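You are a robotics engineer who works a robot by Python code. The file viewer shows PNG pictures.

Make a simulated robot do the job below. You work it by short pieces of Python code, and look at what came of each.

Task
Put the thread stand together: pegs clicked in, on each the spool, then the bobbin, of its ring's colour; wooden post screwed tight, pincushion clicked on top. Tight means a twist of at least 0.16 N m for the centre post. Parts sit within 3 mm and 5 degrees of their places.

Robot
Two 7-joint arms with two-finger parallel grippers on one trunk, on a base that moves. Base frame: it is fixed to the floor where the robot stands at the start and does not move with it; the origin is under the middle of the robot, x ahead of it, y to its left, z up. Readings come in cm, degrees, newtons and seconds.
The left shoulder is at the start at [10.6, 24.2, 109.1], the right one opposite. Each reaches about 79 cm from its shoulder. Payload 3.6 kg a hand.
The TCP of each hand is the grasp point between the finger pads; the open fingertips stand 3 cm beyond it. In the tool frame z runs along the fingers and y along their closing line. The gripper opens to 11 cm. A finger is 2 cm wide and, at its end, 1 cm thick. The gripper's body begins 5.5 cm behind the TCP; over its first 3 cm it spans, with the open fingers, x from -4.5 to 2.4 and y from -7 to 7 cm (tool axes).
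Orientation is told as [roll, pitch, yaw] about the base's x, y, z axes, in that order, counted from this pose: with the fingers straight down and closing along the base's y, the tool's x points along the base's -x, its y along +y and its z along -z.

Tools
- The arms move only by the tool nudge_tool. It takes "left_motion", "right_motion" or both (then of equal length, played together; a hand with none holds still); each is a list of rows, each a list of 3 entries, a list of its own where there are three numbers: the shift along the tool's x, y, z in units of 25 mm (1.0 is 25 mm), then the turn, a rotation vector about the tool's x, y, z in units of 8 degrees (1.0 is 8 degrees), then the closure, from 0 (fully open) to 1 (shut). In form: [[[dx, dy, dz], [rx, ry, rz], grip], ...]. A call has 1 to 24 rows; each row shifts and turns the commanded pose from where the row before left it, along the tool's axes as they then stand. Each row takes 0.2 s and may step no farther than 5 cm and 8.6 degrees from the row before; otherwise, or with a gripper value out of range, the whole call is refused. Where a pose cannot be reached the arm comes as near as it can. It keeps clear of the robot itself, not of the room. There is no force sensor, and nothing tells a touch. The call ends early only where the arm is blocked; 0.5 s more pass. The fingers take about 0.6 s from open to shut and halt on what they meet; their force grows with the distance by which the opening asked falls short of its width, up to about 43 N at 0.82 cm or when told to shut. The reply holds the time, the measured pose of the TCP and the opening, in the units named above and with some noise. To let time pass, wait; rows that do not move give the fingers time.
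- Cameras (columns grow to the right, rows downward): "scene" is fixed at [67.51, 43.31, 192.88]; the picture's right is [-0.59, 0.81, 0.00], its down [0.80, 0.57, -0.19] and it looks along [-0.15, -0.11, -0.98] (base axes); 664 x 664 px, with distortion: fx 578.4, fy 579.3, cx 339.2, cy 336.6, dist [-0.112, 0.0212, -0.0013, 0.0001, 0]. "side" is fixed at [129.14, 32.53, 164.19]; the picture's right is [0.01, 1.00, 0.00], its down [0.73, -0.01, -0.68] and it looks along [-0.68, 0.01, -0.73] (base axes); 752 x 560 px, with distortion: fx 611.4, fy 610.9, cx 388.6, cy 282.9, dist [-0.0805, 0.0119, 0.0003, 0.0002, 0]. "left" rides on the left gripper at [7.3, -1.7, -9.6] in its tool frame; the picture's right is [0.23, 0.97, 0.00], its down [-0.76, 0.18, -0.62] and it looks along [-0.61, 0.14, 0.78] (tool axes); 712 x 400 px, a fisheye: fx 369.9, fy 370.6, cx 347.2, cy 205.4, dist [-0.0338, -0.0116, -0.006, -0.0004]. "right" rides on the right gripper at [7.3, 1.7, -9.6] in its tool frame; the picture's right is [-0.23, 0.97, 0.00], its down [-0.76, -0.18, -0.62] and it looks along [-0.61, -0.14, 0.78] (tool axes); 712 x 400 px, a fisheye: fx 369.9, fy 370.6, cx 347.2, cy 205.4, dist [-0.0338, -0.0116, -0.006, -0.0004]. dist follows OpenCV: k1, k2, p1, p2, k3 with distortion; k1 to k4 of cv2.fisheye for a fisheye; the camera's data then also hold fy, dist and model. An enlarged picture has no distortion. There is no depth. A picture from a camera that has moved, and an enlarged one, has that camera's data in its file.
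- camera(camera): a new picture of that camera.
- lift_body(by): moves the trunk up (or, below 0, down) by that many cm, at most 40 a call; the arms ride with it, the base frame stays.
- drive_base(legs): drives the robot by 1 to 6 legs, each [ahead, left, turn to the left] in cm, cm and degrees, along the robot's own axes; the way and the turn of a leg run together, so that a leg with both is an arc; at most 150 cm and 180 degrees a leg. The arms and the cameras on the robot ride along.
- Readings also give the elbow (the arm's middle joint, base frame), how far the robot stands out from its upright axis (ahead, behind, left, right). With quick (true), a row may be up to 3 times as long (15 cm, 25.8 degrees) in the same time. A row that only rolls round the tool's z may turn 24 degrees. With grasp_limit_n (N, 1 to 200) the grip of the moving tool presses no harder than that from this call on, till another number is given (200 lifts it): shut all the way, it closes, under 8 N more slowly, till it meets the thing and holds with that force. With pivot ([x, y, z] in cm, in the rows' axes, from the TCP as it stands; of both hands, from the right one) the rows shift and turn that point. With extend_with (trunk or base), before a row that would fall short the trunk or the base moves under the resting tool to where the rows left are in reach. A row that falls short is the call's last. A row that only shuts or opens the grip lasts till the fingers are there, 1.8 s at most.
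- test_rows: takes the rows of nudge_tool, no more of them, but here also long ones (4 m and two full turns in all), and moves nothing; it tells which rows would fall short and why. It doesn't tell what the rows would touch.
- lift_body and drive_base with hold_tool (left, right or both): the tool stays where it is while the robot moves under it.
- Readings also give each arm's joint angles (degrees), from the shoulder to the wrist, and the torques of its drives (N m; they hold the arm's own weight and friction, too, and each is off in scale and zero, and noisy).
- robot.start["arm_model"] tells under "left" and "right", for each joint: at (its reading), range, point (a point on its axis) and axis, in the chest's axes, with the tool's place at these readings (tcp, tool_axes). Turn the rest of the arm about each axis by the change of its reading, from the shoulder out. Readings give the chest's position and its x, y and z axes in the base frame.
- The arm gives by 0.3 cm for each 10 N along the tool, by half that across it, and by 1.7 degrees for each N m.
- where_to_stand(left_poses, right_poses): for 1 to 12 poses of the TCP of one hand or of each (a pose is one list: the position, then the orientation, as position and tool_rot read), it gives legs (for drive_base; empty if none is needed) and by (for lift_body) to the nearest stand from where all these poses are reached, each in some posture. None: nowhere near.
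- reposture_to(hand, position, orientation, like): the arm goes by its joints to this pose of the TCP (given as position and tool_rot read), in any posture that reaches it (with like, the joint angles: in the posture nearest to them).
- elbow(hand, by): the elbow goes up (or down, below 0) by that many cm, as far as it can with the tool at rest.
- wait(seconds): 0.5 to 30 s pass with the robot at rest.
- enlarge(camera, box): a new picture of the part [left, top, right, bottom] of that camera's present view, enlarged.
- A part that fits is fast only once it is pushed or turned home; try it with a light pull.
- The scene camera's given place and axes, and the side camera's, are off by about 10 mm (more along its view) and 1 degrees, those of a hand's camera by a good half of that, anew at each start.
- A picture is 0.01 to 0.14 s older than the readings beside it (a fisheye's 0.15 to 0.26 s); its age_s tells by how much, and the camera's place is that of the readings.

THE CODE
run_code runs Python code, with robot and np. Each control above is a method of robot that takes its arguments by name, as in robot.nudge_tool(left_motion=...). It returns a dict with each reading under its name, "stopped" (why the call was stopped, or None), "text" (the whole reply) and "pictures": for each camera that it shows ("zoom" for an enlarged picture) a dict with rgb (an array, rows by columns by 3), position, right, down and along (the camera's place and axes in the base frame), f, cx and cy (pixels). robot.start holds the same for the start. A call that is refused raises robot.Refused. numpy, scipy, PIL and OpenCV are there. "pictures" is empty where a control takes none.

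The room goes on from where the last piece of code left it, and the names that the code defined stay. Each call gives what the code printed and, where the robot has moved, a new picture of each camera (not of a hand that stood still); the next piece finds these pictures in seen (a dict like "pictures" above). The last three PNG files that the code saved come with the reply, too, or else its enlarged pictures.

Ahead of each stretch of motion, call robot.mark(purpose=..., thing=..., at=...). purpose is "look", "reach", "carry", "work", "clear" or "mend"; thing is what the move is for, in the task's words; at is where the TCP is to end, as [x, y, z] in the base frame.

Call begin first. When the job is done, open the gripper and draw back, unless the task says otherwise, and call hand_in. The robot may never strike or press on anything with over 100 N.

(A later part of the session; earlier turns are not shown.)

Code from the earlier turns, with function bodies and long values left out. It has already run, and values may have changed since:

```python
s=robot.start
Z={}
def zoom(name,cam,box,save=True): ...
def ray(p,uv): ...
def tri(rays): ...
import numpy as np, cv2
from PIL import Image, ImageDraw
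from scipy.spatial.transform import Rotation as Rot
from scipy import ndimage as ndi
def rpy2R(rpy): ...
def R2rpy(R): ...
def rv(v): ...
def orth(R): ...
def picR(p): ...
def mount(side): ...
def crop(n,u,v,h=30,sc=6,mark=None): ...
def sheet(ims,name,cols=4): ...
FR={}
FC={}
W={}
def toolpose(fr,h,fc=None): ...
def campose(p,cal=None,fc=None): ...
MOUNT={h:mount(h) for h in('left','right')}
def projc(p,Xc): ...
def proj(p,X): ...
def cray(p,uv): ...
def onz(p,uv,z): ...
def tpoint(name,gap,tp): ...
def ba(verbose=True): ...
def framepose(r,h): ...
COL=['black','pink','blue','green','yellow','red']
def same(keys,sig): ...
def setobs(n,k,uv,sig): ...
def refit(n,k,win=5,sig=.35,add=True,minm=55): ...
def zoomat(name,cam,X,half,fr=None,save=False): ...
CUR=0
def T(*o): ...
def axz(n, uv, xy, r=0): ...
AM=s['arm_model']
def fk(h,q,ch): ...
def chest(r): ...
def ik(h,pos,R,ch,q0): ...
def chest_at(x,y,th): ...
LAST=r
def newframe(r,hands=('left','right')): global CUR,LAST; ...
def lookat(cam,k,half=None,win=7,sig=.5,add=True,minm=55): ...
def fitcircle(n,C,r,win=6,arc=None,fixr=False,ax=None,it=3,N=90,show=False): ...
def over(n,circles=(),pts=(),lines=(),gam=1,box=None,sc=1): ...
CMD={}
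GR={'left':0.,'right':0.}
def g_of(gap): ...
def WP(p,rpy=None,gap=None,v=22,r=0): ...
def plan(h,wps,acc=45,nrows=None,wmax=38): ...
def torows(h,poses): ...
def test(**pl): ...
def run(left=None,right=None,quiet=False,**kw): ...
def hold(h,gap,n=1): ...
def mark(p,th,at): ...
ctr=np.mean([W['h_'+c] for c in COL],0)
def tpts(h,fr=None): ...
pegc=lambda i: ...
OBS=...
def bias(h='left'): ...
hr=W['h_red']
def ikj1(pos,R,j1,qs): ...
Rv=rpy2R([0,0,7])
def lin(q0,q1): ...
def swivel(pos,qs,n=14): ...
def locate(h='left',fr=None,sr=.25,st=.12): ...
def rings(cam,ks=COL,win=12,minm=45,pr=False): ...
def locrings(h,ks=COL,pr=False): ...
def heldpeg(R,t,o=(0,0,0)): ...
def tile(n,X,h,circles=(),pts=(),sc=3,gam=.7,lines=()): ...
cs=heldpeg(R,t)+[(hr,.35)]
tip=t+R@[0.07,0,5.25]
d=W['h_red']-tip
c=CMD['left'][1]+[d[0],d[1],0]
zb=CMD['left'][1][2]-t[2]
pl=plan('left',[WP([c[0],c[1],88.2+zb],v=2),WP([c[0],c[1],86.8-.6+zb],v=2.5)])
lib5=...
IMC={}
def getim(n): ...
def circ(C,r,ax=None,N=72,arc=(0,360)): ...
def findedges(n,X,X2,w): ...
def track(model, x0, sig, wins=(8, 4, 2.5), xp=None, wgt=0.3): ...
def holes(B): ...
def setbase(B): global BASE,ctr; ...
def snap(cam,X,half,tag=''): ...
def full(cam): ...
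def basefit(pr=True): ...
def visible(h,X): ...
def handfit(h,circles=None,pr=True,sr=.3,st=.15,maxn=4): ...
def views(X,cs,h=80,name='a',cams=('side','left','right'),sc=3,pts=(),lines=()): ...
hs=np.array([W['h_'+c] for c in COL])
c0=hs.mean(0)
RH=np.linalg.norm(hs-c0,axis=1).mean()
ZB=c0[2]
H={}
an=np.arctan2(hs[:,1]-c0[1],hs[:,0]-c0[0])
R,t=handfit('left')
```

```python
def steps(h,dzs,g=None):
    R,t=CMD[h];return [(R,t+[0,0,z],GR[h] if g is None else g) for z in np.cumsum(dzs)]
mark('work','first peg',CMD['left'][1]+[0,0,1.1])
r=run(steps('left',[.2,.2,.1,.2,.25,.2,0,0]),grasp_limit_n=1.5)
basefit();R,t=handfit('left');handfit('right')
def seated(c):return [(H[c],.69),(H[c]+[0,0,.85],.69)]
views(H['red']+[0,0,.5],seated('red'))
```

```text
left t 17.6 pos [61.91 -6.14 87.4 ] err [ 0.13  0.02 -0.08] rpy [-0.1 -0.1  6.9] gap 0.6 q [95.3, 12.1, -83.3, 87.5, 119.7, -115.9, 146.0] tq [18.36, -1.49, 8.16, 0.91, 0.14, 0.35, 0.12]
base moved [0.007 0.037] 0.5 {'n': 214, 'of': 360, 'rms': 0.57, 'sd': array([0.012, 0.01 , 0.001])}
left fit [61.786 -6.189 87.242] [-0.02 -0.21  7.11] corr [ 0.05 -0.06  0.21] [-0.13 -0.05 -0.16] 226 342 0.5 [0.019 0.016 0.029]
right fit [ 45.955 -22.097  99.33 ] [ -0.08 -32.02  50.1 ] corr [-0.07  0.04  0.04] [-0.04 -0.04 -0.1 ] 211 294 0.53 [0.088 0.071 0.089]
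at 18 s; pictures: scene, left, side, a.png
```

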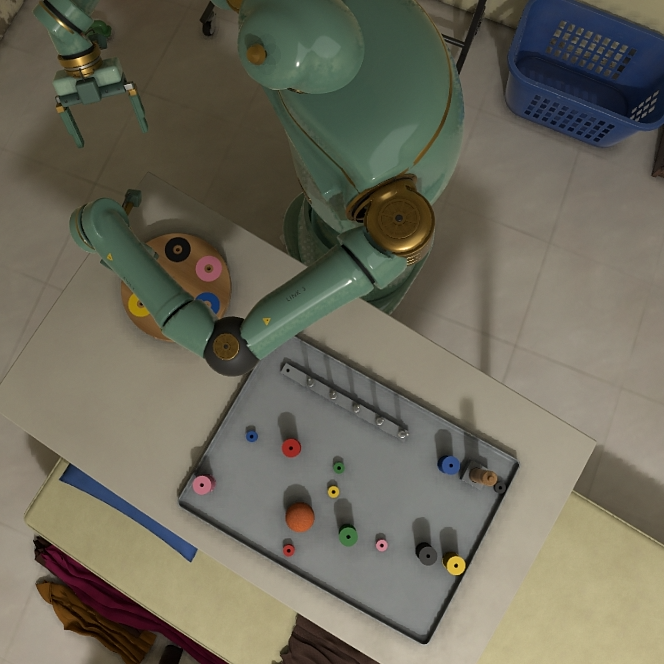

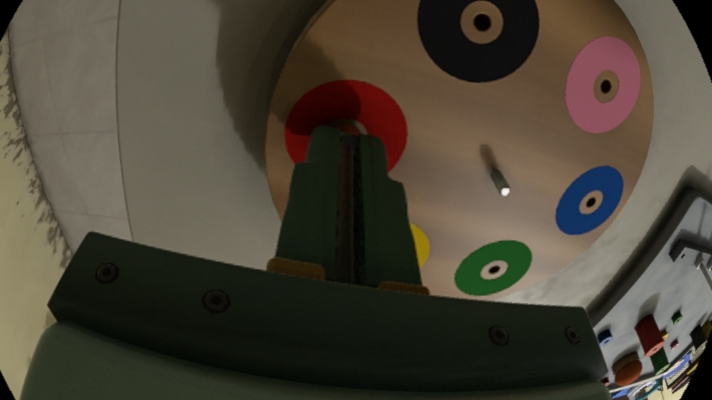

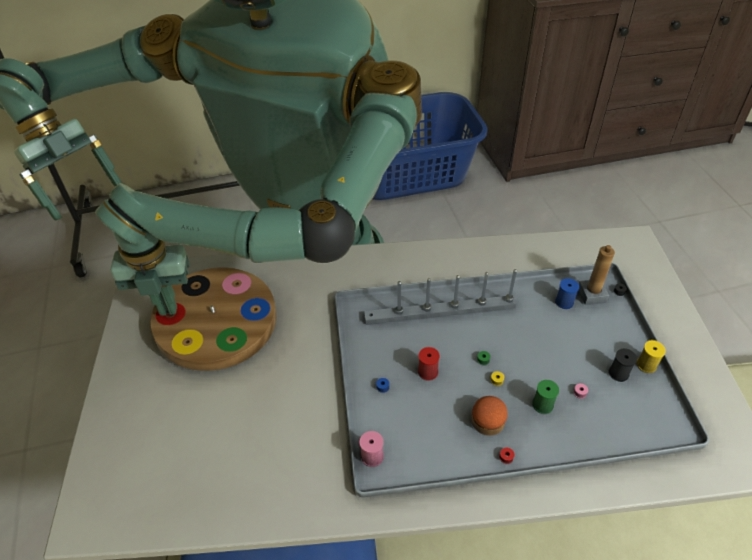

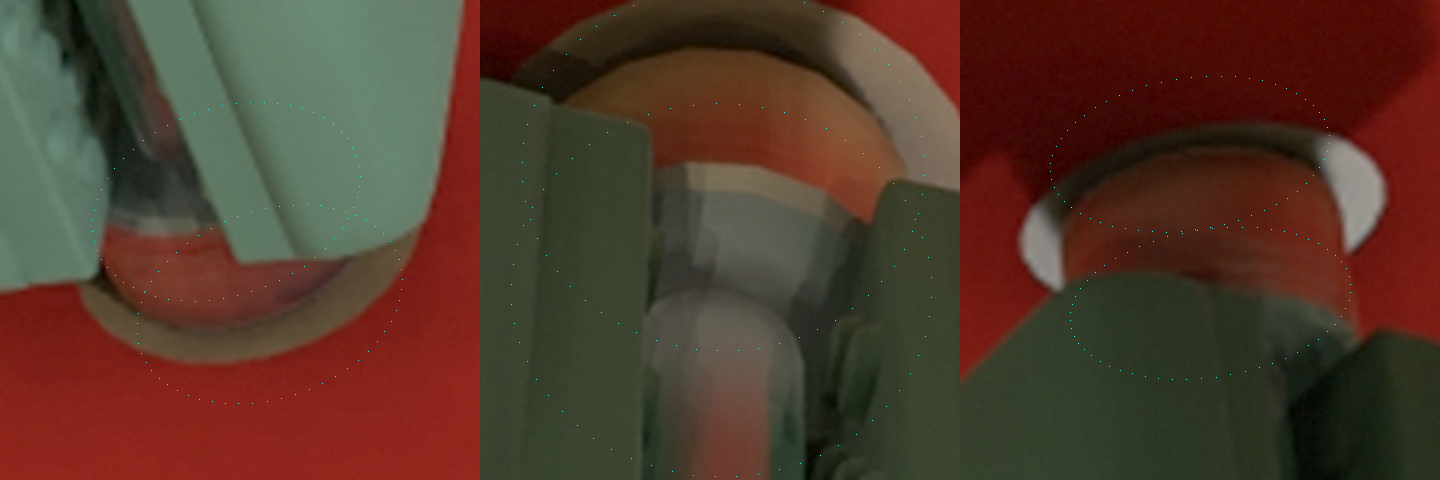

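```python
def simq(poses,q,h='left'):
    ch=chest(LAST);q=np.array(q,float);out=[]
    R,t,_,_=fk(h,q,ch)
    for R2,t2,_ in poses:
        for it in range(8):
            R,t,pts,ax=fk(h,q,ch);J=np.r_[np.cross(ax,t-pts).T,20*ax.T]
            e=np.r_[t2-t,20*Rot.from_matrix(R2@R.T).as_rotvec()]
            q=q+np.degrees(J.T@np.linalg.solve(J@J.T+.1*np.eye(6),e*(.3 if it<4 else 1)))
        out.append((q.copy(),pts[3].copy()))
    return out
sv=CMD['left'];CMD['left']=(Rv,np.array([61,26,99.]))
o=simq(plan('left',[WP([hr[0],hr[1]+1,93],r=8),WP([hr[0],hr[1],88.6],v=10)]),[110.9,73.3,-77.0,134.9,151.3,-128.2,142.2]);print(o[-1][0].round(1),o[-1][1].round(1))
CMD['left']=sv
c=CMD['left'][1]
for i in(1,5):
    pg=W['peg%d'%i]
    pl=plan('left',[WP([c[0],c[1],96],r=2.5),WP([pg[0],pg[1],96],r=3),WP([pg[0],pg[1],85.85],v=12)]);print(len(pl));test(left=pl)
    for q,e in simq(pl,LAST['left_joint angles'])[::3]:print(q.round(),e.round())
```

```text
[  96.3   12.   -82.4   87.7  121.8 -117.7  147.4] [ 64.1  22.5 105.2]
16
every row is in reach
[  97.   12.  -83.   87.  122. -117.  147.] [ 64.  23. 106.]
[ 107.   22.  -83.  100.  136. -121.  153.] [ 66.  28. 111.]
[ 107.   47.  -81.  123.  139. -121.  152.] [ 65.  41. 111.]
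[ 105.   74.  -77.  137.  143. -123.  140.] [ 58.  54. 110.]
[  99.   94.  -81.  141.  131. -113.  117.] [ 49.  61. 109.]
[  93.   93.  -89.  140.  113. -100.  111.] [ 49.  60. 109.]
21
every row is in reach
[  97.   12.  -83.   87.  122. -117.  147.] [ 64.  23. 106.]
[ 107.   22.  -83.  100.  136. -121.  153.] [ 66.  28. 111.]
[ 107.   45.  -81.  124.  139. -121.  153.] [ 65.  40. 111.]
[ 106.   72.  -78.  138.  143. -123.  142.] [ 58.  53. 110.]
[ 106.  102.  -76.  142.  145. -124.  116.] [ 45.  62. 110.]
[ 112.  124.  -81.  132.  145. -132.   90.] [ 34.  64. 108.]
[ 124.  130.  -99.  129.  130. -128.   78.] [ 31.  63. 103.]
at 18 s; pictures: scene, side
```

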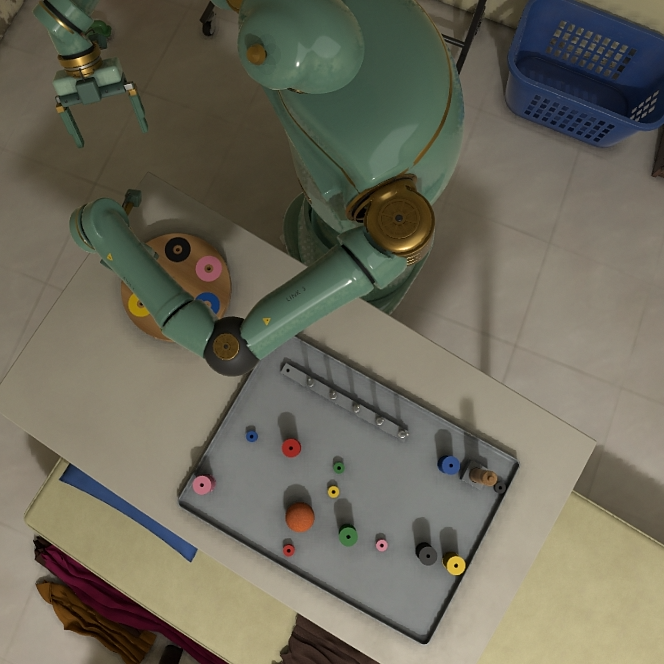

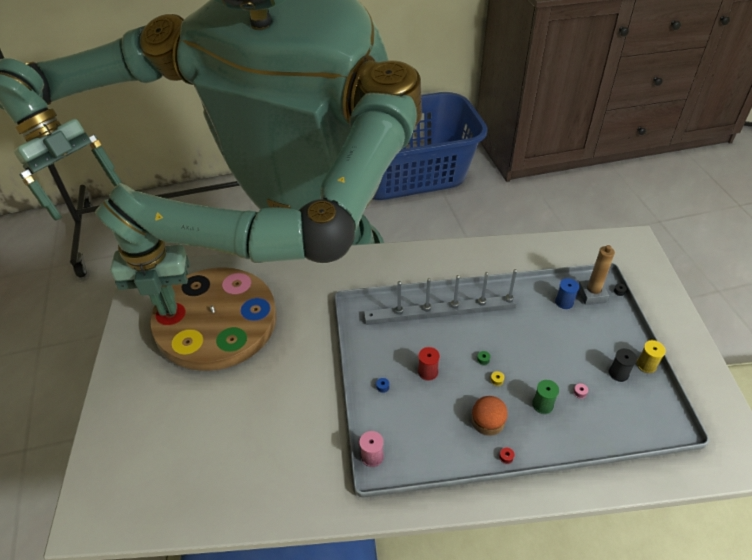

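```python
def leave_and_reach(dz,gapopen,wps,what,nxt,at):
    c=CMD['left'][1];R=CMD['left'][0]
    mark('clear',what,c+[0,0,8])
    pl=steps('left',[dz/2,dz/2]) if dz else []
    pl+=[(R,c+[0,0,dz],g_of(gapopen))]
    run(pl,quiet=True,grasp_limit_n=200)
    mark('reach',nxt,at)
    pl=plan('left',wps);return pl
pg=W['peg1'];c=CMD['left'][1]
pl=leave_and_reach(-.66,2.6,[WP([c[0],c[1],96.5],r=2.5),WP([pg[0],pg[1],96.5],r=3),WP([pg[0],pg[1],89],v=12),WP([pg[0],pg[1],85.85],None,1.8,v=10)],'first peg','second peg',[pg[0],pg[1],85.85])
print(LAST['left_finger_gap'],LAST['left_position'])
r=run(pl);print(r['left_elbow'])
basefit()
views(H['red']+[0,0,.5],seated('red'),cams=('side','right'))
zoomat('l_t','left',pg+[0,0,-5],90);over('l_t',pegc(1)+pegc(2),gam=.7).save('b.png')
```

```text
2.58 [61.87, -6.27, 86.91]
left t 22.8 pos [60.33 33.98 85.76] err [ 0.03  0.1  -0.09] rpy [-0.  -0.   6.9] gap 1.8 q [91.0, 93.4, -87.9, 140.5, 112.5, -99.1, 110.9] tq [4.56, 1.06, 5.4, 0.43, 0.27, 0.14, 0.18]
[49.28, 60.55, 109.05]
base moved [ 0.014 -0.067] -0.38 {'n': 858, 'of': 858, 'rms': 0.19, 'sd': array([0.004, 0.004, 0.001])}
at 23 s; pictures: scene, left, side, a.png, b.png
```

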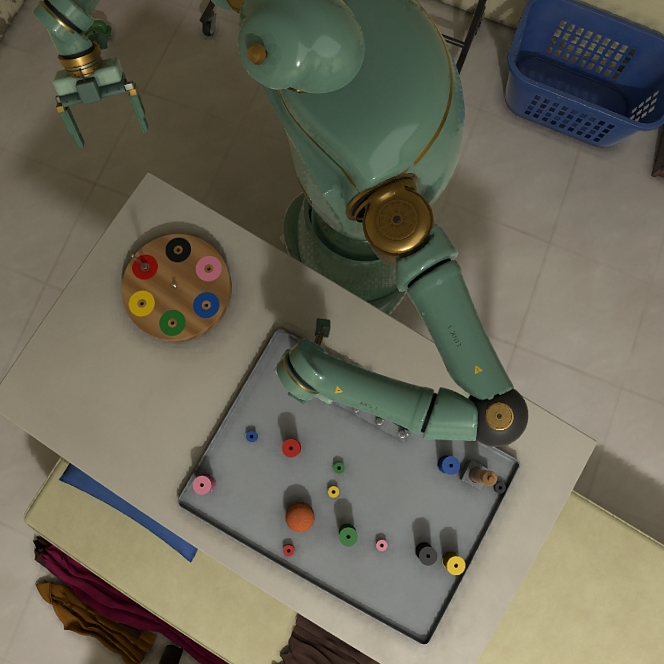

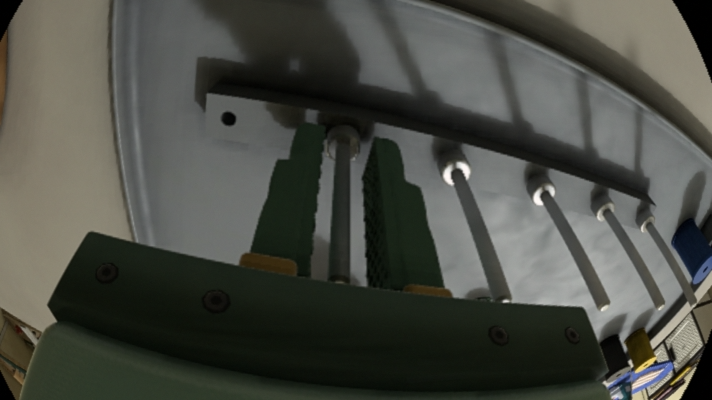

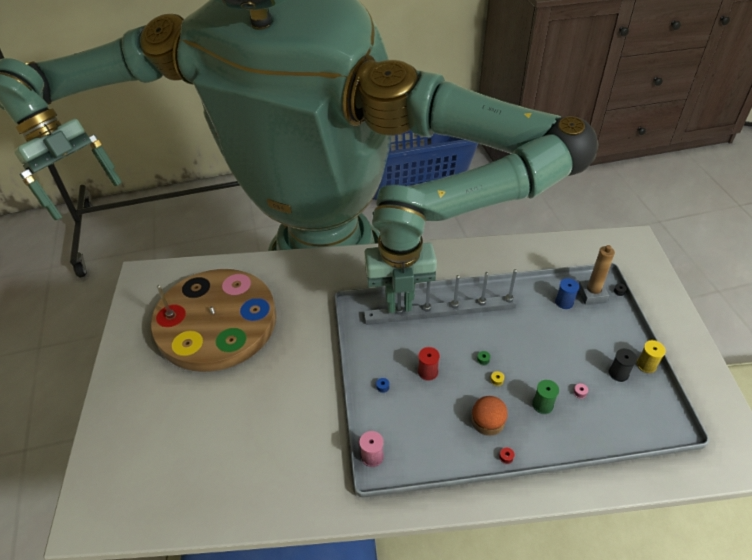

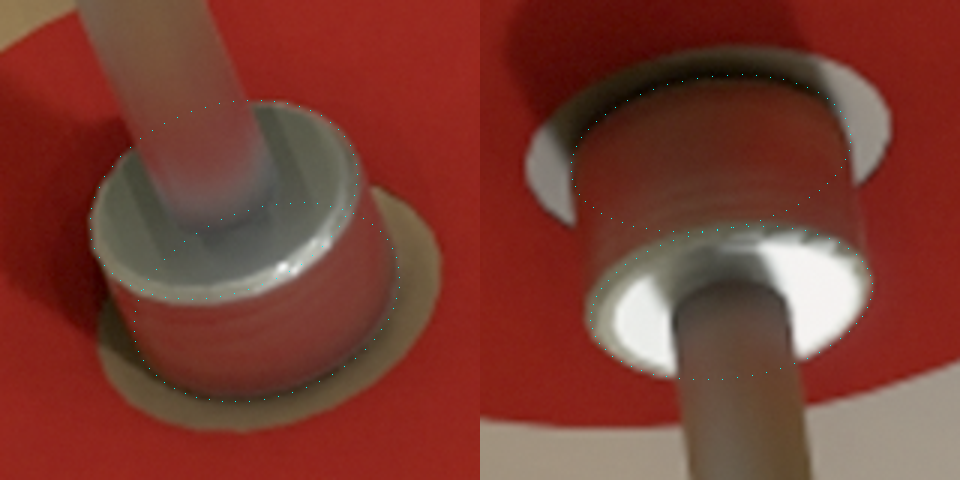

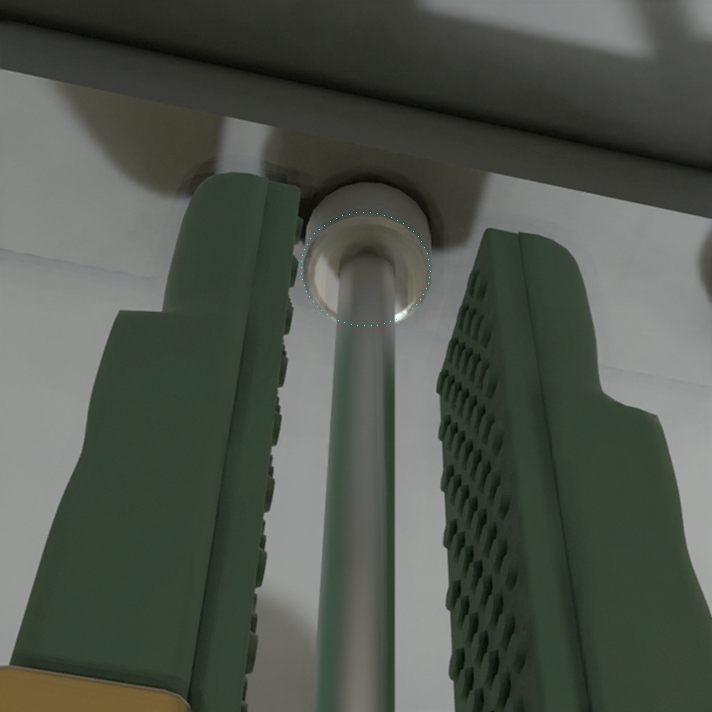

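```python
lib6=r'''
def facing(n,C,ax):
    v=campose(Z[n])[1]-C;return np.degrees(np.arctan2(v@ax[:,1],v@ax[:,0]))
def neararc(n,C,r,ax,half=75,N=24,far=False):
    a=facing(n,C,ax)+(180 if far else 0);return (n,*circ(C,r,ax,N,(a-half,a+half)))
def sil(n,C,r,ax,z0,z1,N=14):
    v=campose(Z[n])[1]-C;a=np.arctan2(v@ax[:,1],v@ax[:,0]);D=np.hypot(v@ax[:,0],v@ax[:,1]);b=np.arccos(min(r/D,1));out=[]
    for sg in(1,-1):
        u=np.cos(a+sg*b)*ax[:,0]+np.sin(a+sg*b)*ax[:,1];X=C+r*u+np.outer(np.linspace(z0,z1,N),ax[:,2]);out.append((n,X,X+.01*ax[:,2]))
    return out
def drawmodel(items,X,name,h=80,sc=3):
    ns=list(dict.fromkeys(i[0] for i in items));ims=[]
    for n in ns:
        u,v=proj(n,X)[0];x0,y0=int(u-h),int(v-h);im=over(n,gam=.7,box=(x0,y0,x0+2*h,y0+2*h),sc=sc);d=ImageDraw.Draw(im)
        for i in items:
            if i[0]==n:
                for a,b in (proj(n,i[1])-[x0,y0]+.5)*sc-.5:d.rectangle((round(a),round(b),round(a)+1,round(b)+1),fill=(0,255,255))
        ims.append(im)
    sheet(ims,name,len(ims))
def pegfit(R,t,o0):
    X=t+R@[0,0,4.8];ns=[snap(c,X,hf) for c,hf in(('side',35),('left',80),('right',35))]
    def model(o):
        P=lambda z:t+R@(o+[0,0,z]);it=[]
        for n in ns:
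            it.append(neararc(n,P(4.05),.69,R,60 if n!='left_t' else 35))
            it.append(neararc(n,P(5.15),.295,R,70))
            if n=='right_t':it+=sil(n,P(0),.295,R,4.6,5.1)+sil(n,P(0),.69,R,3.7,4.0,8)
            if n=='side_t':it+=sil(n,P(0),.295,R,4.85,5.1,8)
        return it
    o,info=track(model,o0,[.15,.05,.15],wins=(8,5,3));print('peg in hand',o.round(3),info)
    drawmodel(model(o),X,'a');return o
def still(pl,n=1):return pl+[pl[-1]]*n
'''
exec(lib6)
def pegcarry(i,c,dy=0):
    R,t=CMD['left'];t=t+[0,dy,0]
    run([(R,t,1.0)],quiet=True);print('gap',LAST['left_finger_gap'],LAST['left_position'])
    h=H[c];mark('carry',ORD[i]+' peg',[h[0],h[1],87])
    pl=plan('left',[WP(t+[0,0,1.6],v=6),WP([t[0],t[1],91.3],r=3.5),WP([h[0],h[1],91.3],r=2.4),WP([h[0],h[1],88.75],v=8)])
    r=run(still(pl));print(r['left_elbow'])
    R,t=handfit('left');handfit('right');o=pegfit(R,t,np.array([0,0,.1]));return R,t,o
ORD=['first','second','third','fourth','fifth','sixth']
R,t,o=pegcarry(1,'black',-.08);print(H['black']-(t+R@(o+[0,0,5.25])))
```

```text
gap 0.51 [60.31, 33.84, 85.87]
left t 26.6 pos [54.93 -3.16 88.72] err [-0.02 -0.04 -0.03] rpy [-0.   0.   6.9] gap 0.51 q [100.4, 15.0, -88.6, 105.0, 122.9, -111.2, 158.9] tq [15.14, -0.24, 6.46, 0.43, 0.26, 0.27, 0.18]
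[64.62, 23.91, 107.21]
left fit [54.945 -3.191 88.746] [-0.06  0.03  6.92] corr [-0.02  0.01 -0.02] [ 0.01 -0.03  0.03] 413 468 0.52 [0.008 0.007 0.011]
right fit [ 45.951 -22.1    99.427] [ 3.000e-02 -3.225e+01  5.005e+01] corr [ 0.17 -0.03  0.05] [-0.02 -0.04 -0.  ] 418 524 0.51 [0.033 0.048 0.04 ]
peg in hand [0.041 0.015 0.051] {'n': 140, 'of': 175, 'rms': 0.48, 'sd': array([0.005, 0.006, 0.007])}
[ 0.05229398  0.06554055 -0.68517427]
at 27 s; pictures: scene, left, side, a.png
```

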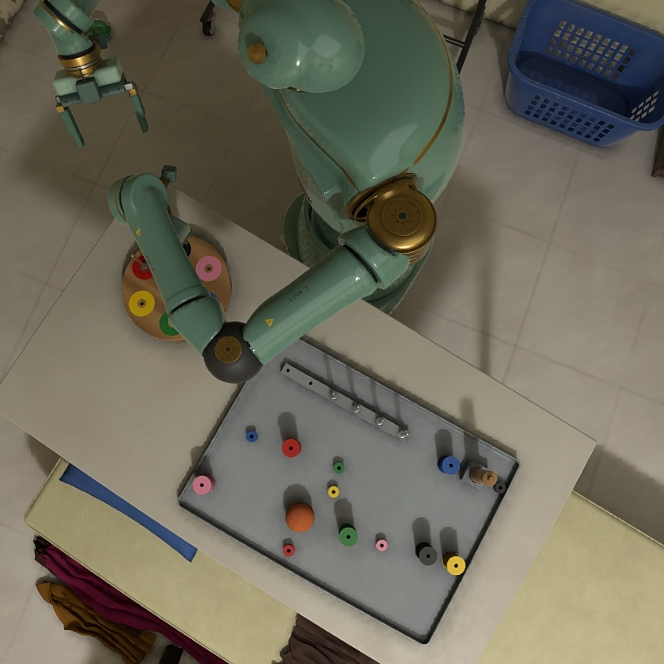

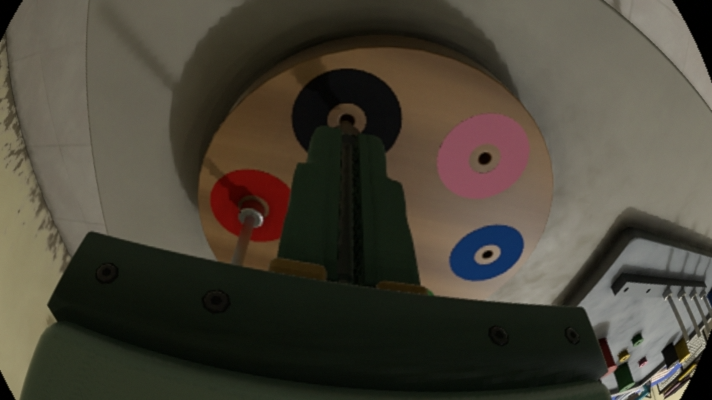

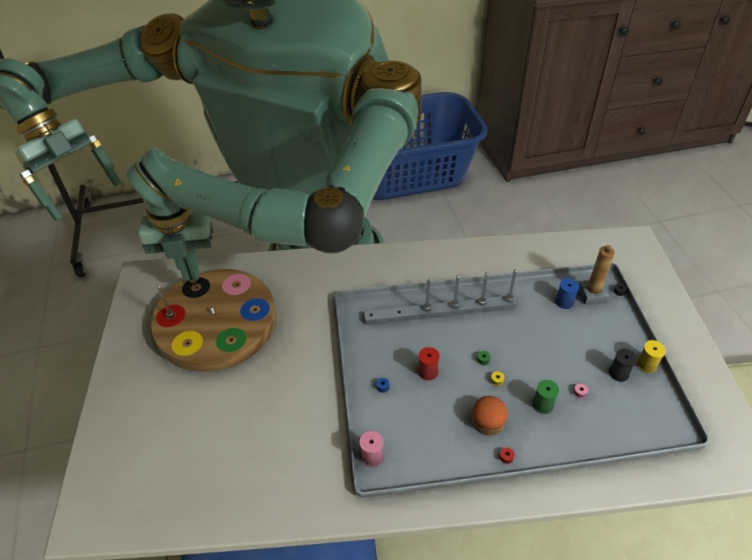

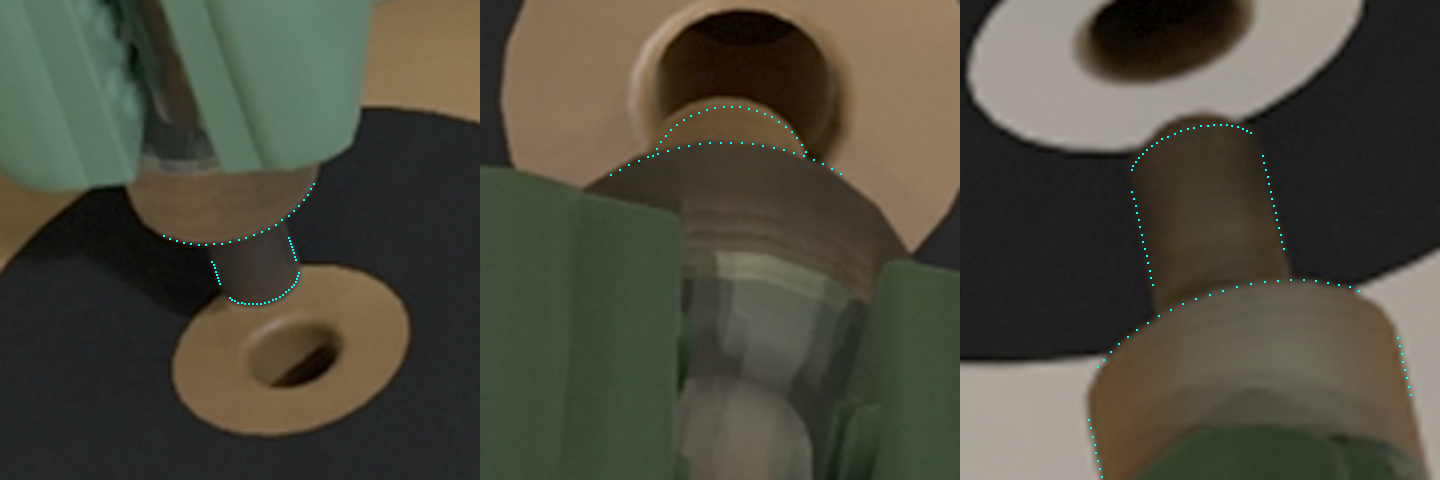

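```python
def pegpress(i,c,R,t,o):
    d=H[c]-(t+R@(o+[0,0,5.25]));print('corr',d.round(3))
    assert np.hypot(*d[:2])<.35
    p=CMD['left'][1]+[d[0],d[1],0];zb=CMD['left'][1][2]-t[2];zs=ZB+4.05+o[2]
    mark('work',ORD[i]+' peg',[H[c][0],H[c][1],zs])
    r=run(plan('left',[WP([p[0],p[1],zs+1.4+zb],v=2.5),WP([p[0],p[1],zs-.65+zb],v=2.5)]))
    z=FR[CUR]['left'][1][2];print('above seat',round(z-zs,2))
    if z-zs>.2:print('NOT SEATED');return False
    r=run(steps('left',[.3,.3,.2,.15,0]),grasp_limit_n=1.5)
    handfit('right')
    views(H[c]+[0,0,.5],seated(c),cams=('side','right'));return True
pegpress(1,'black',R,t,o)
```

```text
corr [ 0.052  0.066 -0.685]
left t 27.9 pos [54.96 -3.15 86.86] err [-0.05 -0.09  0.64] rpy [-0.1  0.   6.9] gap 0.51 q [97.9, 15.1, -89.5, 104.5, 119.6, -109.9, 157.7] tq [9.64, -1.31, 2.54, -0.39, -0.18, 0.24, 0.12]
above seat -0.0
left t 29.0 pos [55.  -3.1 87.1] err [-0.01 -0.05 -0.07] rpy [-0.1  0.   6.8] gap 0.57 q [98.4, 15.2, -89.6, 104.9, 120.0, -109.9, 157.8] tq [16.52, -0.81, 7.83, 0.96, 0.14, 0.1, 0.18]
right fit [ 45.848 -22.158  99.513] [ -0.15 -32.14  50.09] corr [-0.05 -0.08  0.07] [-0.18 -0.11  0.01] 357 454 0.49 [0.048 0.074 0.068]
at 29 s; pictures: scene, left, side, a.png
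```

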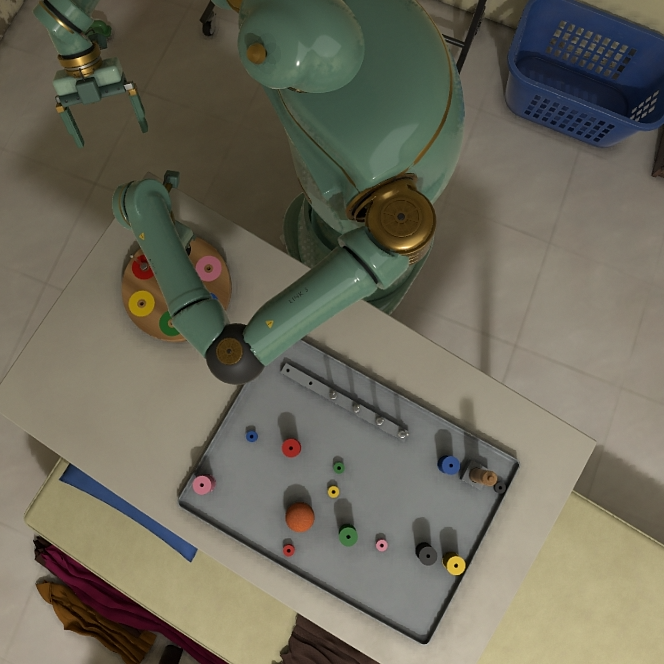

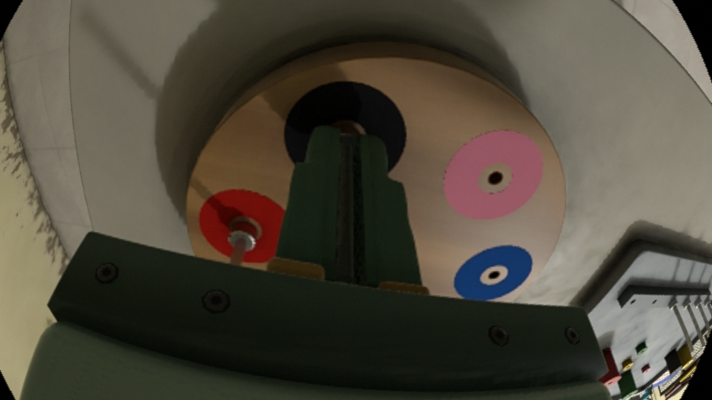

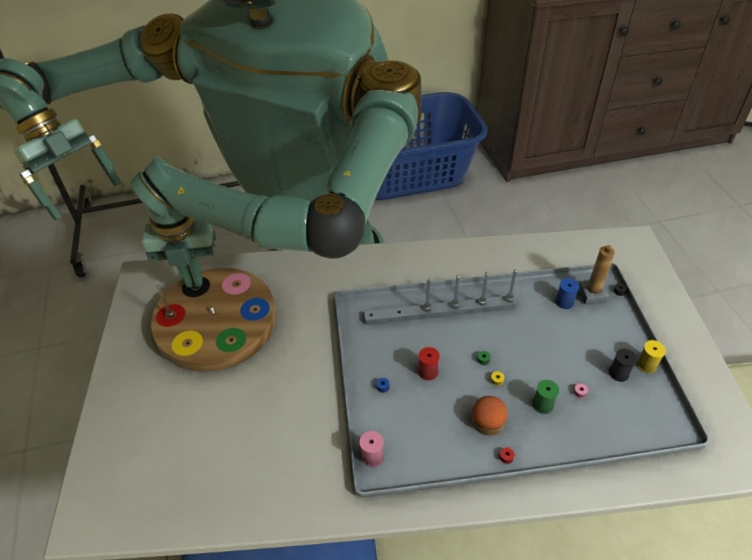

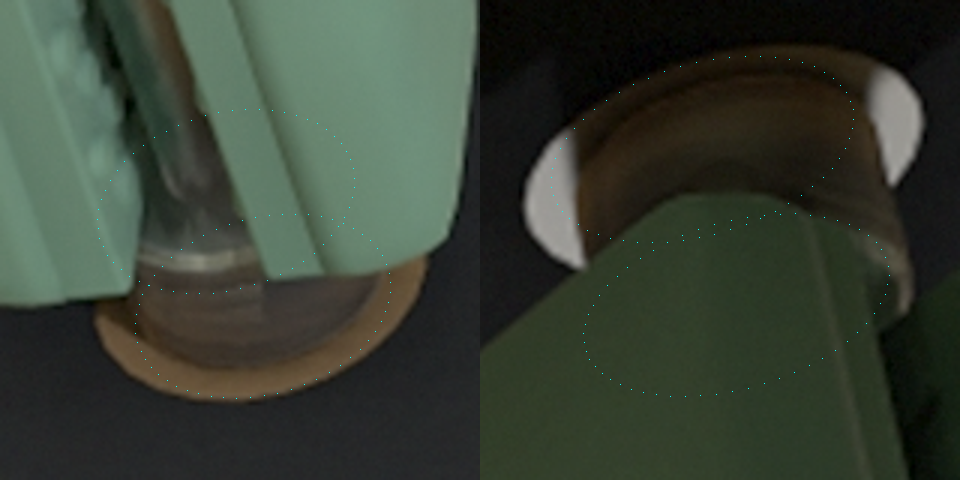

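```python
def nextpeg(i,c):
    pg=W['peg%d'%i]+[0,-.07,0];p=CMD['left'][1]
    pl=leave_and_reach(-.3,2.6,[WP([p[0],p[1],96.5],r=2.5),WP([pg[0],pg[1],96.5],r=3),WP([pg[0],pg[1],89],v=12),WP([pg[0],pg[1],85.85],None,1.8,v=10)],ORD[i-1]+' peg',ORD[i]+' peg',[pg[0],pg[1],85.85])
    r=run(pl);print(r['left_elbow'],np.round([e[1][2] for e in []]))
    basefit()
    n=snap('left',pg+[0,0,-5],90);C,rr,e,m=fitcircle(n,np.r_[W['peg%d'%i][:2],82.47],.68,win=8,fixr=True)
    R,t=toolpose(CUR,'left');d=R.T@(C-t);print('collar in tool',d.round(2),m)
    dy=d[1] if m>40 and abs(d[1])<.25 else 0
    R,t,o=pegcarry(i,c,dy);print(H[c]-(t+R@(o+[0,0,5.25])));return R,t,o
R,t,o=nextpeg(2,'yellow')
```

```text
left t 34.2 pos [59.67 38.77 85.82] err [-0.01  0.03 -0.03] rpy [0.1 0.2 6.8] gap 1.78 q [107.1, 104.4, -102.6, 140.2, 113.9, -102.0, 100.7] tq [1.96, -1.76, 4.67, 0.79, 0.19, 0.15, 0.18]
[43.71, 62.85, 108.45] []
base moved [-0.008  0.016] -0.1 {'n': 852, 'of': 852, 'rms': 0.19, 'sd': array([0.004, 0.004, 0.001])}
collar in tool [ 0.01 -0.01  3.35] 27
gap 0.52 [59.76, 38.86, 85.8]
left t 37.9 pos [67.82 -2.   88.74] err [ 0.13 -0.01 -0.01] rpy [0.1 0.2 6.9] gap 0.52 q [105.2, 20.1, -94.7, 85.5, 124.4, -103.9, 130.6] tq [16.41, -0.29, 6.82, 0.57, 0.09, 0.23, 0.11]
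[65.67, 26.67, 109.91]
left fit [67.602 -1.938 88.981] [0.26 0.49 6.71] corr [ 0.11  0.3  -0.14] [-0.21  0.06  0.24] 360 394 0.47 [0.01  0.01  0.015]
right fit [ 45.943 -22.167  99.485] [  0.25 -32.15  49.86] corr [0.19 0.17 0.06] [-0.08 -0.15 -0.  ] 453 539 0.48 [0.038 0.051 0.056]
peg in hand [ 0.107 -0.04  -0.012] {'n': 83, 'of': 131, 'rms': 0.45, 'sd': array([0.008, 0.007, 0.014])}
[ 0.23399273 -0.0160077  -0.9837766 ]
at 38 s; pictures: scene, left, side, a.png
```

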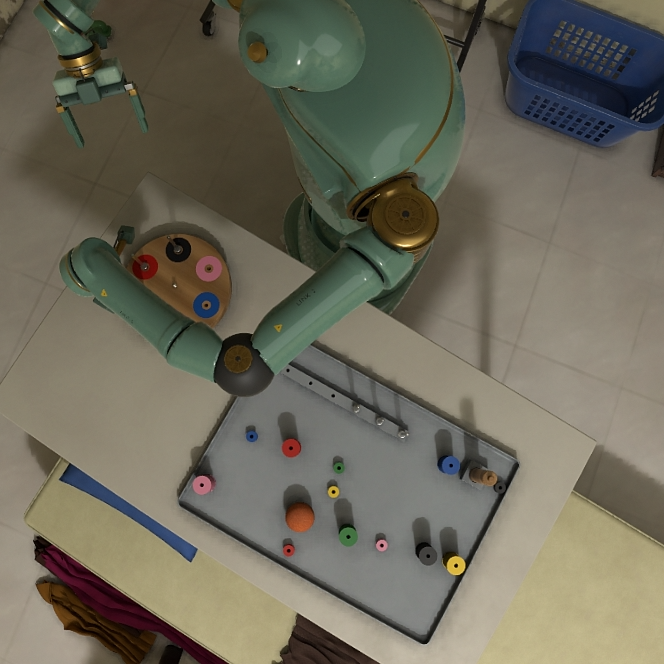

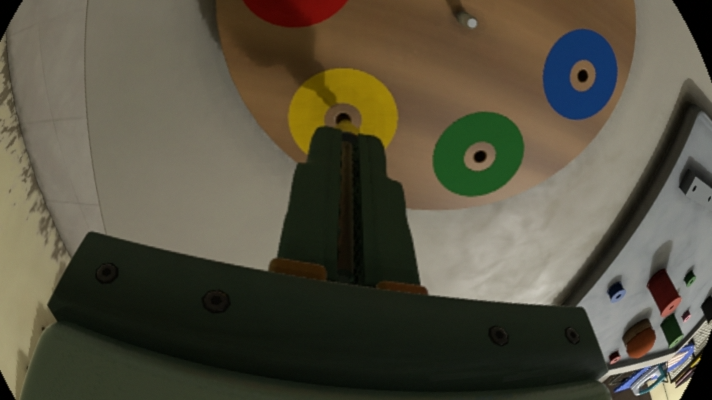

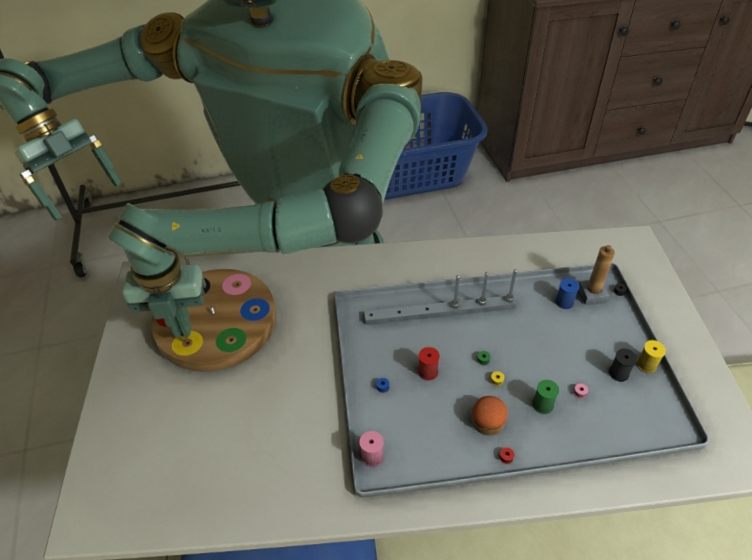

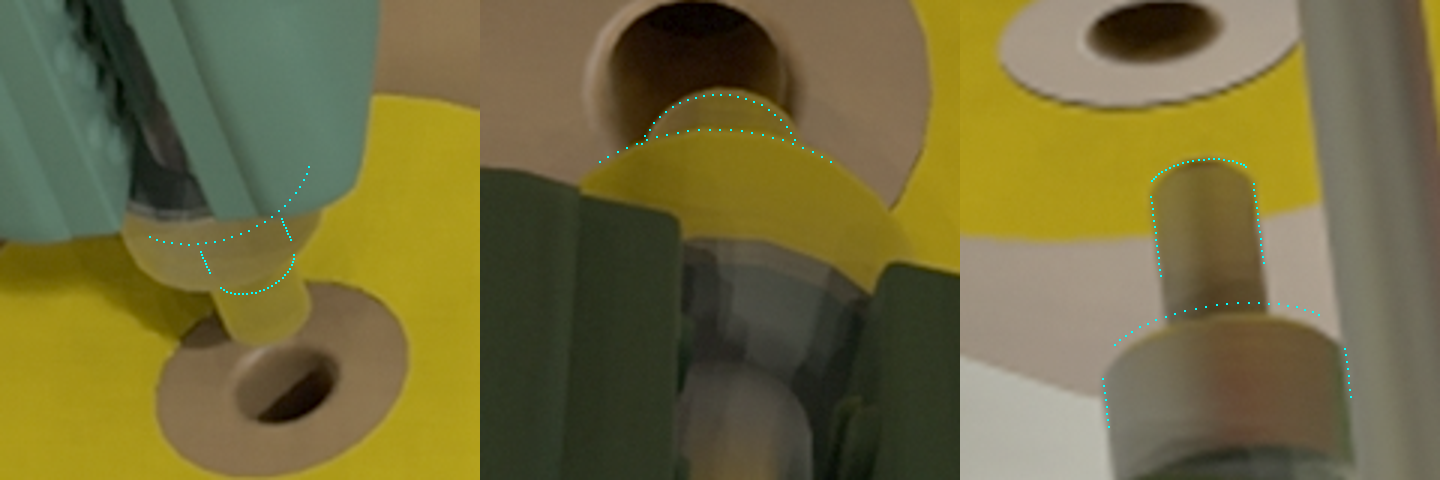

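```python
def rest():
    r=robot.wait(seconds=.5);newframe(r);return r
r=rest();print(r['left_position'],r['left_tool_rot'])
R,t=handfit('left');handfit('right');o=pegfit(R,t,np.array([0,0,.1]));print(H['yellow']-(t+R@(o+[0,0,5.25])))
```

```text
[67.77, -1.94, 88.75] [0.1, 0.1, 6.8]
left fit [67.695 -1.916 88.804] [0.11 0.24 6.71] corr [-0.02  0.05 -0.13] [-0.14  0.05  0.06] 372 397 0.49 [0.01  0.009 0.015]
right fit [ 45.939 -22.173  99.493] [  0.33 -32.21  49.8 ] corr [0.24 0.15 0.02] [-0.08 -0.13  0.01] 442 526 0.47 [0.04  0.051 0.058]
peg in hand [0.022 0.003 0.18 ] {'n': 120, 'of': 191, 'rms': 0.34, 'sd': array([0.005, 0.005, 0.009])}
[ 0.03987638 -0.08035279 -0.61297327]
at 38 s; pictures: scene, side, a.png
```

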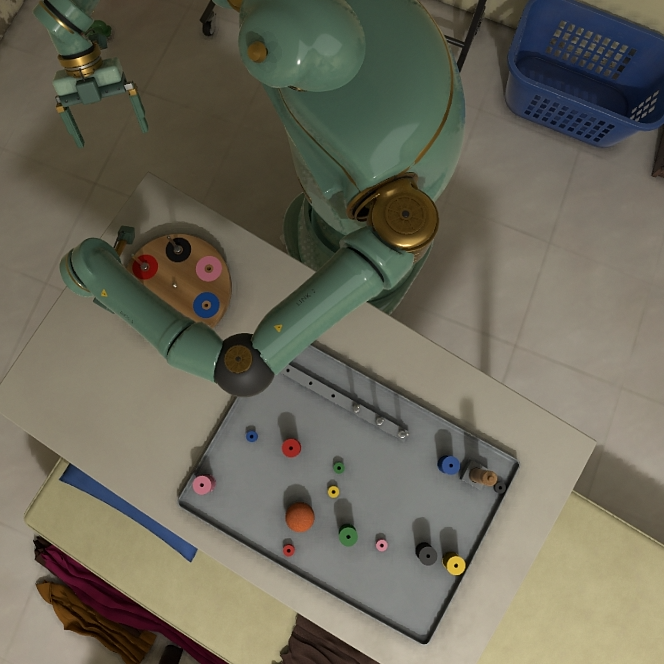

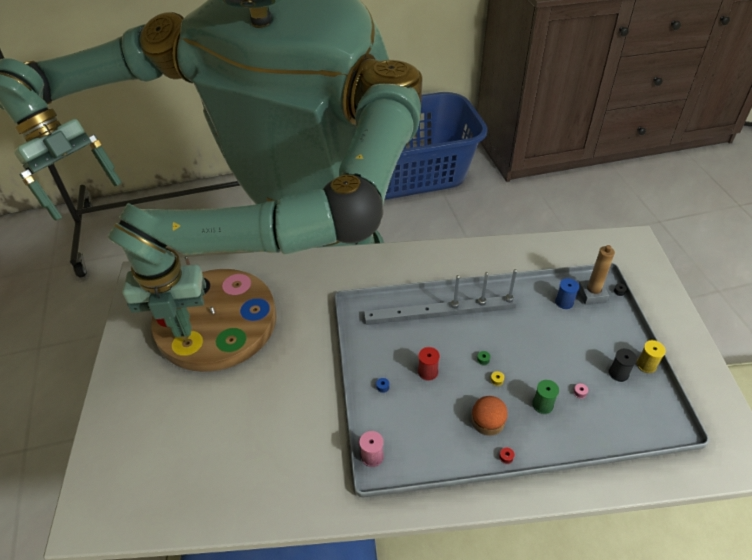

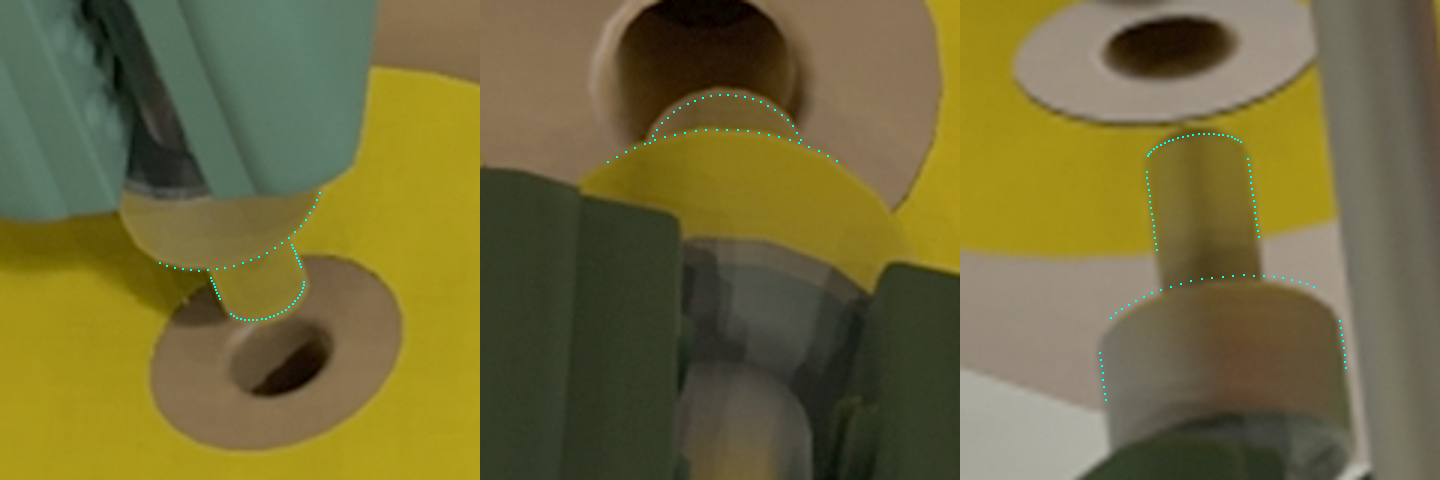

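```python
def still(pl,n=2):return pl+[pl[-1]]*n
pegpress(2,'yellow',R,t,o)
```

```text
corr [ 0.04  -0.08  -0.613]
left t 39.6 pos [67.64 -2.01 86.94] err [-0.09  0.06  0.66] rpy [-0.1 -0.3  6.9] gap 0.52 q [103.0, 19.9, -95.2, 85.3, 121.1, -101.9, 129.9] tq [8.53, -2.69, 1.83, 0.63, 0.51, 0.82, 0.16]
above seat -0.05
left t 40.8 pos [67.69 -1.97 87.08] err [-0.04  0.1  -0.15] rpy [-0.3  0.1  6.8] gap 0.57 q [103.3, 20.3, -95.0, 85.9, 121.5, -101.8, 130.0] tq [19.01, -0.13, 8.12, 0.2, 0.14, 0.19, 0.09]
right fit [ 46.117 -21.999  99.391] [  0.09 -32.12  50.04] corr [0.13 0.06 0.04] [ 0.02 -0.04 -0.05] 399 514 0.48 [0.044 0.048 0.048]
at 41 s; pictures: scene, left, side, a.png
```

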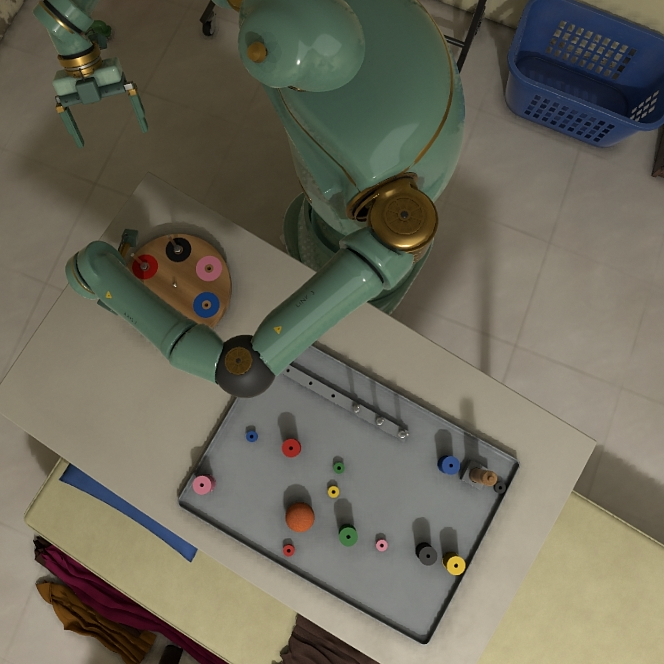

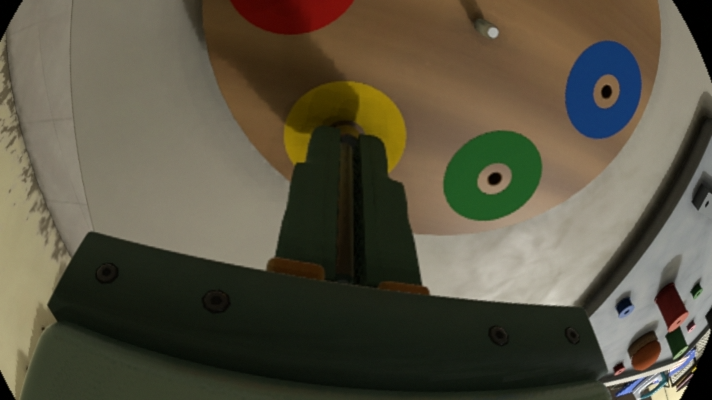

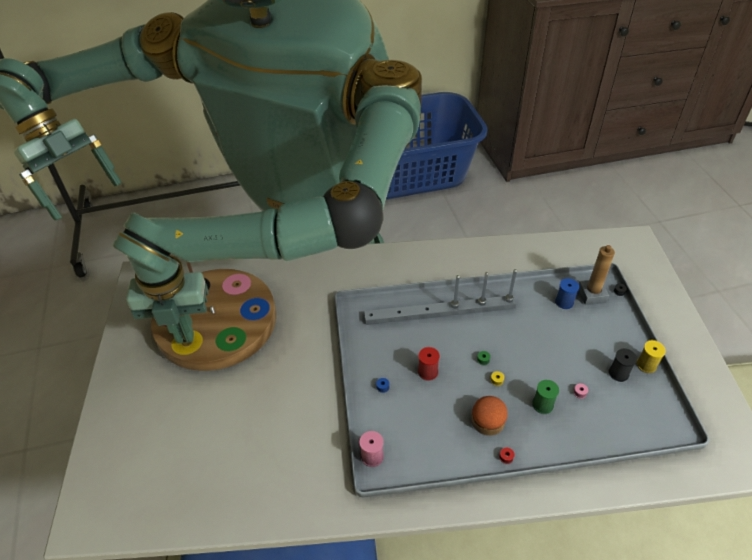

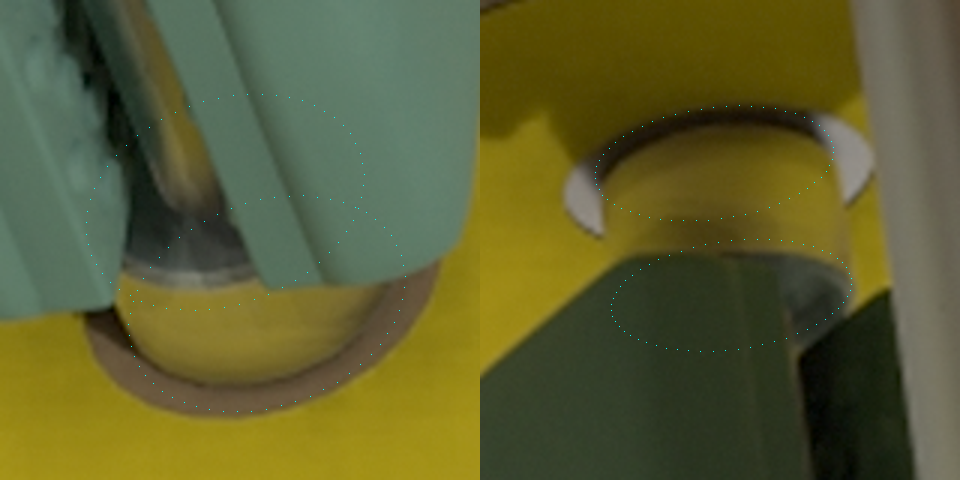

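```python
RG=np.array(AM['left']['range'])
def check(pl,h='left'):
    o=simq(pl,LAST[h+'_joint angles'],h);Q=np.array([a[0] for a in o]);rg=np.array(AM[h]['range'])
    mg=np.minimum(Q-rg[:,0],rg[:,1]-Q).min(0);print('rows',len(pl),'margins',mg.round(),'end',Q[-1].round(),'elbow min z',min(a[1][2] for a in o).round(1),o[-1][1].round());return mg.min()
def pegcarry(i,c,dy=0):
    R,t=CMD['left'];t=t+[0,dy,0]
    run([(R,t,1.0)],quiet=True);print('gap',LAST['left_finger_gap'],LAST['left_position'])
    h=H[c];mark('carry',ORD[i]+' peg',[h[0],h[1],87]);yaw={'pink':-3,'blue':3}.get(c,7)
    pl=plan('left',[WP(t+[0,0,1.6],v=6),WP([t[0],t[1],91.3],r=3.5),WP([h[0],h[1],91.3],[0,0,yaw],r=2.4),WP([h[0],h[1],88.75],v=6)])
    check(pl)
    r=run(still(pl));print(r['left_elbow'])
    R,t=handfit('left');handfit('right');o=pegfit(R,t,np.array([0,0,.1]));return R,t,o
def nextpeg(i,c):
    pg=W['peg%d'%i]+[0,-.04,0];p=CMD['left'][1]
    pl=leave_and_reach(-.3,2.6,[WP([p[0],p[1],96.5],r=2.5),WP([pg[0],pg[1],96.5],[0,0,7],r=3),WP([pg[0],pg[1],89],v=12),WP([pg[0],pg[1],85.85],None,1.8,v=10)],ORD[i-1]+' peg',ORD[i]+' peg',[pg[0],pg[1],85.85])
    check(pl);r=run(pl);print(r['left_elbow'])
    basefit()
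    R,t,o=pegcarry(i,c,0);print(H[c]-(t+R@(o+[0,0,5.25])));return R,t,o
R,t,o=nextpeg(3,'pink')
```

```text
rows 18 margins [36. 28. 26.  5. 14. 29. 35.] end [ 134.  119. -121.  138.  119. -121.   96.] elbow min z 101.4 [ 38.  63. 101.]
left t 45.7 pos [59.12 43.69 85.75] err [ 0.07 -0.06 -0.1 ] rpy [0.1 0.3 6.9] gap 1.77 q [129.0, 117.7, -117.1, 138.1, 118.7, -117.6, 94.9] tq [1.02, -5.03, 5.44, 1.52, 0.28, 0.05, 0.14]
[38.18, 63.29, 102.82]
base moved [-0.005 -0.011] -0.06 {'n': 845, 'of': 845, 'rms': 0.19, 'sd': array([0.004, 0.004, 0.001])}
gap 0.47 [59.18, 43.75, 85.73]
rows 14 margins [42. 29. 33. -3. 31. 39. 27.] end [ 114.   26. -103.  121.  121.  -93.  145.] elbow min z 103.0 [ 66.  30. 114.]
left t 47.9 pos [58.44 37.96 91.41] err [ 4.14 33.69  2.66] rpy [0.2 0.3 5.5] gap 0.47 q [120.9, 104.9, -100.0, 143.9, 133.8, -120.3, 112.1] tq [2.75, -3.67, 4.73, -0.19, 0.18, 0.09, 0.18]
[43.91, 63.05, 106.7]
Traceback (most recent call last):
  File "code45", line 20, in <module>
    R,t,o=nextpeg(3,'pink')
          ~~~~~~~^^^^^^^^^^
  File "code45", line 19, in nextpeg
    R,t,o=pegcarry(i,c,0);print(H[c]-(t+R@(o+[0,0,5.25])));return R,t,o
          ~~~~~~~~^^^^^^^
  File "code45", line 13, in pegcarry
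    R,t=handfit('left');handfit('right');o=pegfit(R,t,np.array([0,0,.1]));return R,t,o
        ~~~~~~~^^^^^^^^
ValueError: need at least one array to concatenate
at 48 s; pictures: scene, left, side, 310_zoom.png, 311_zoom.png
```

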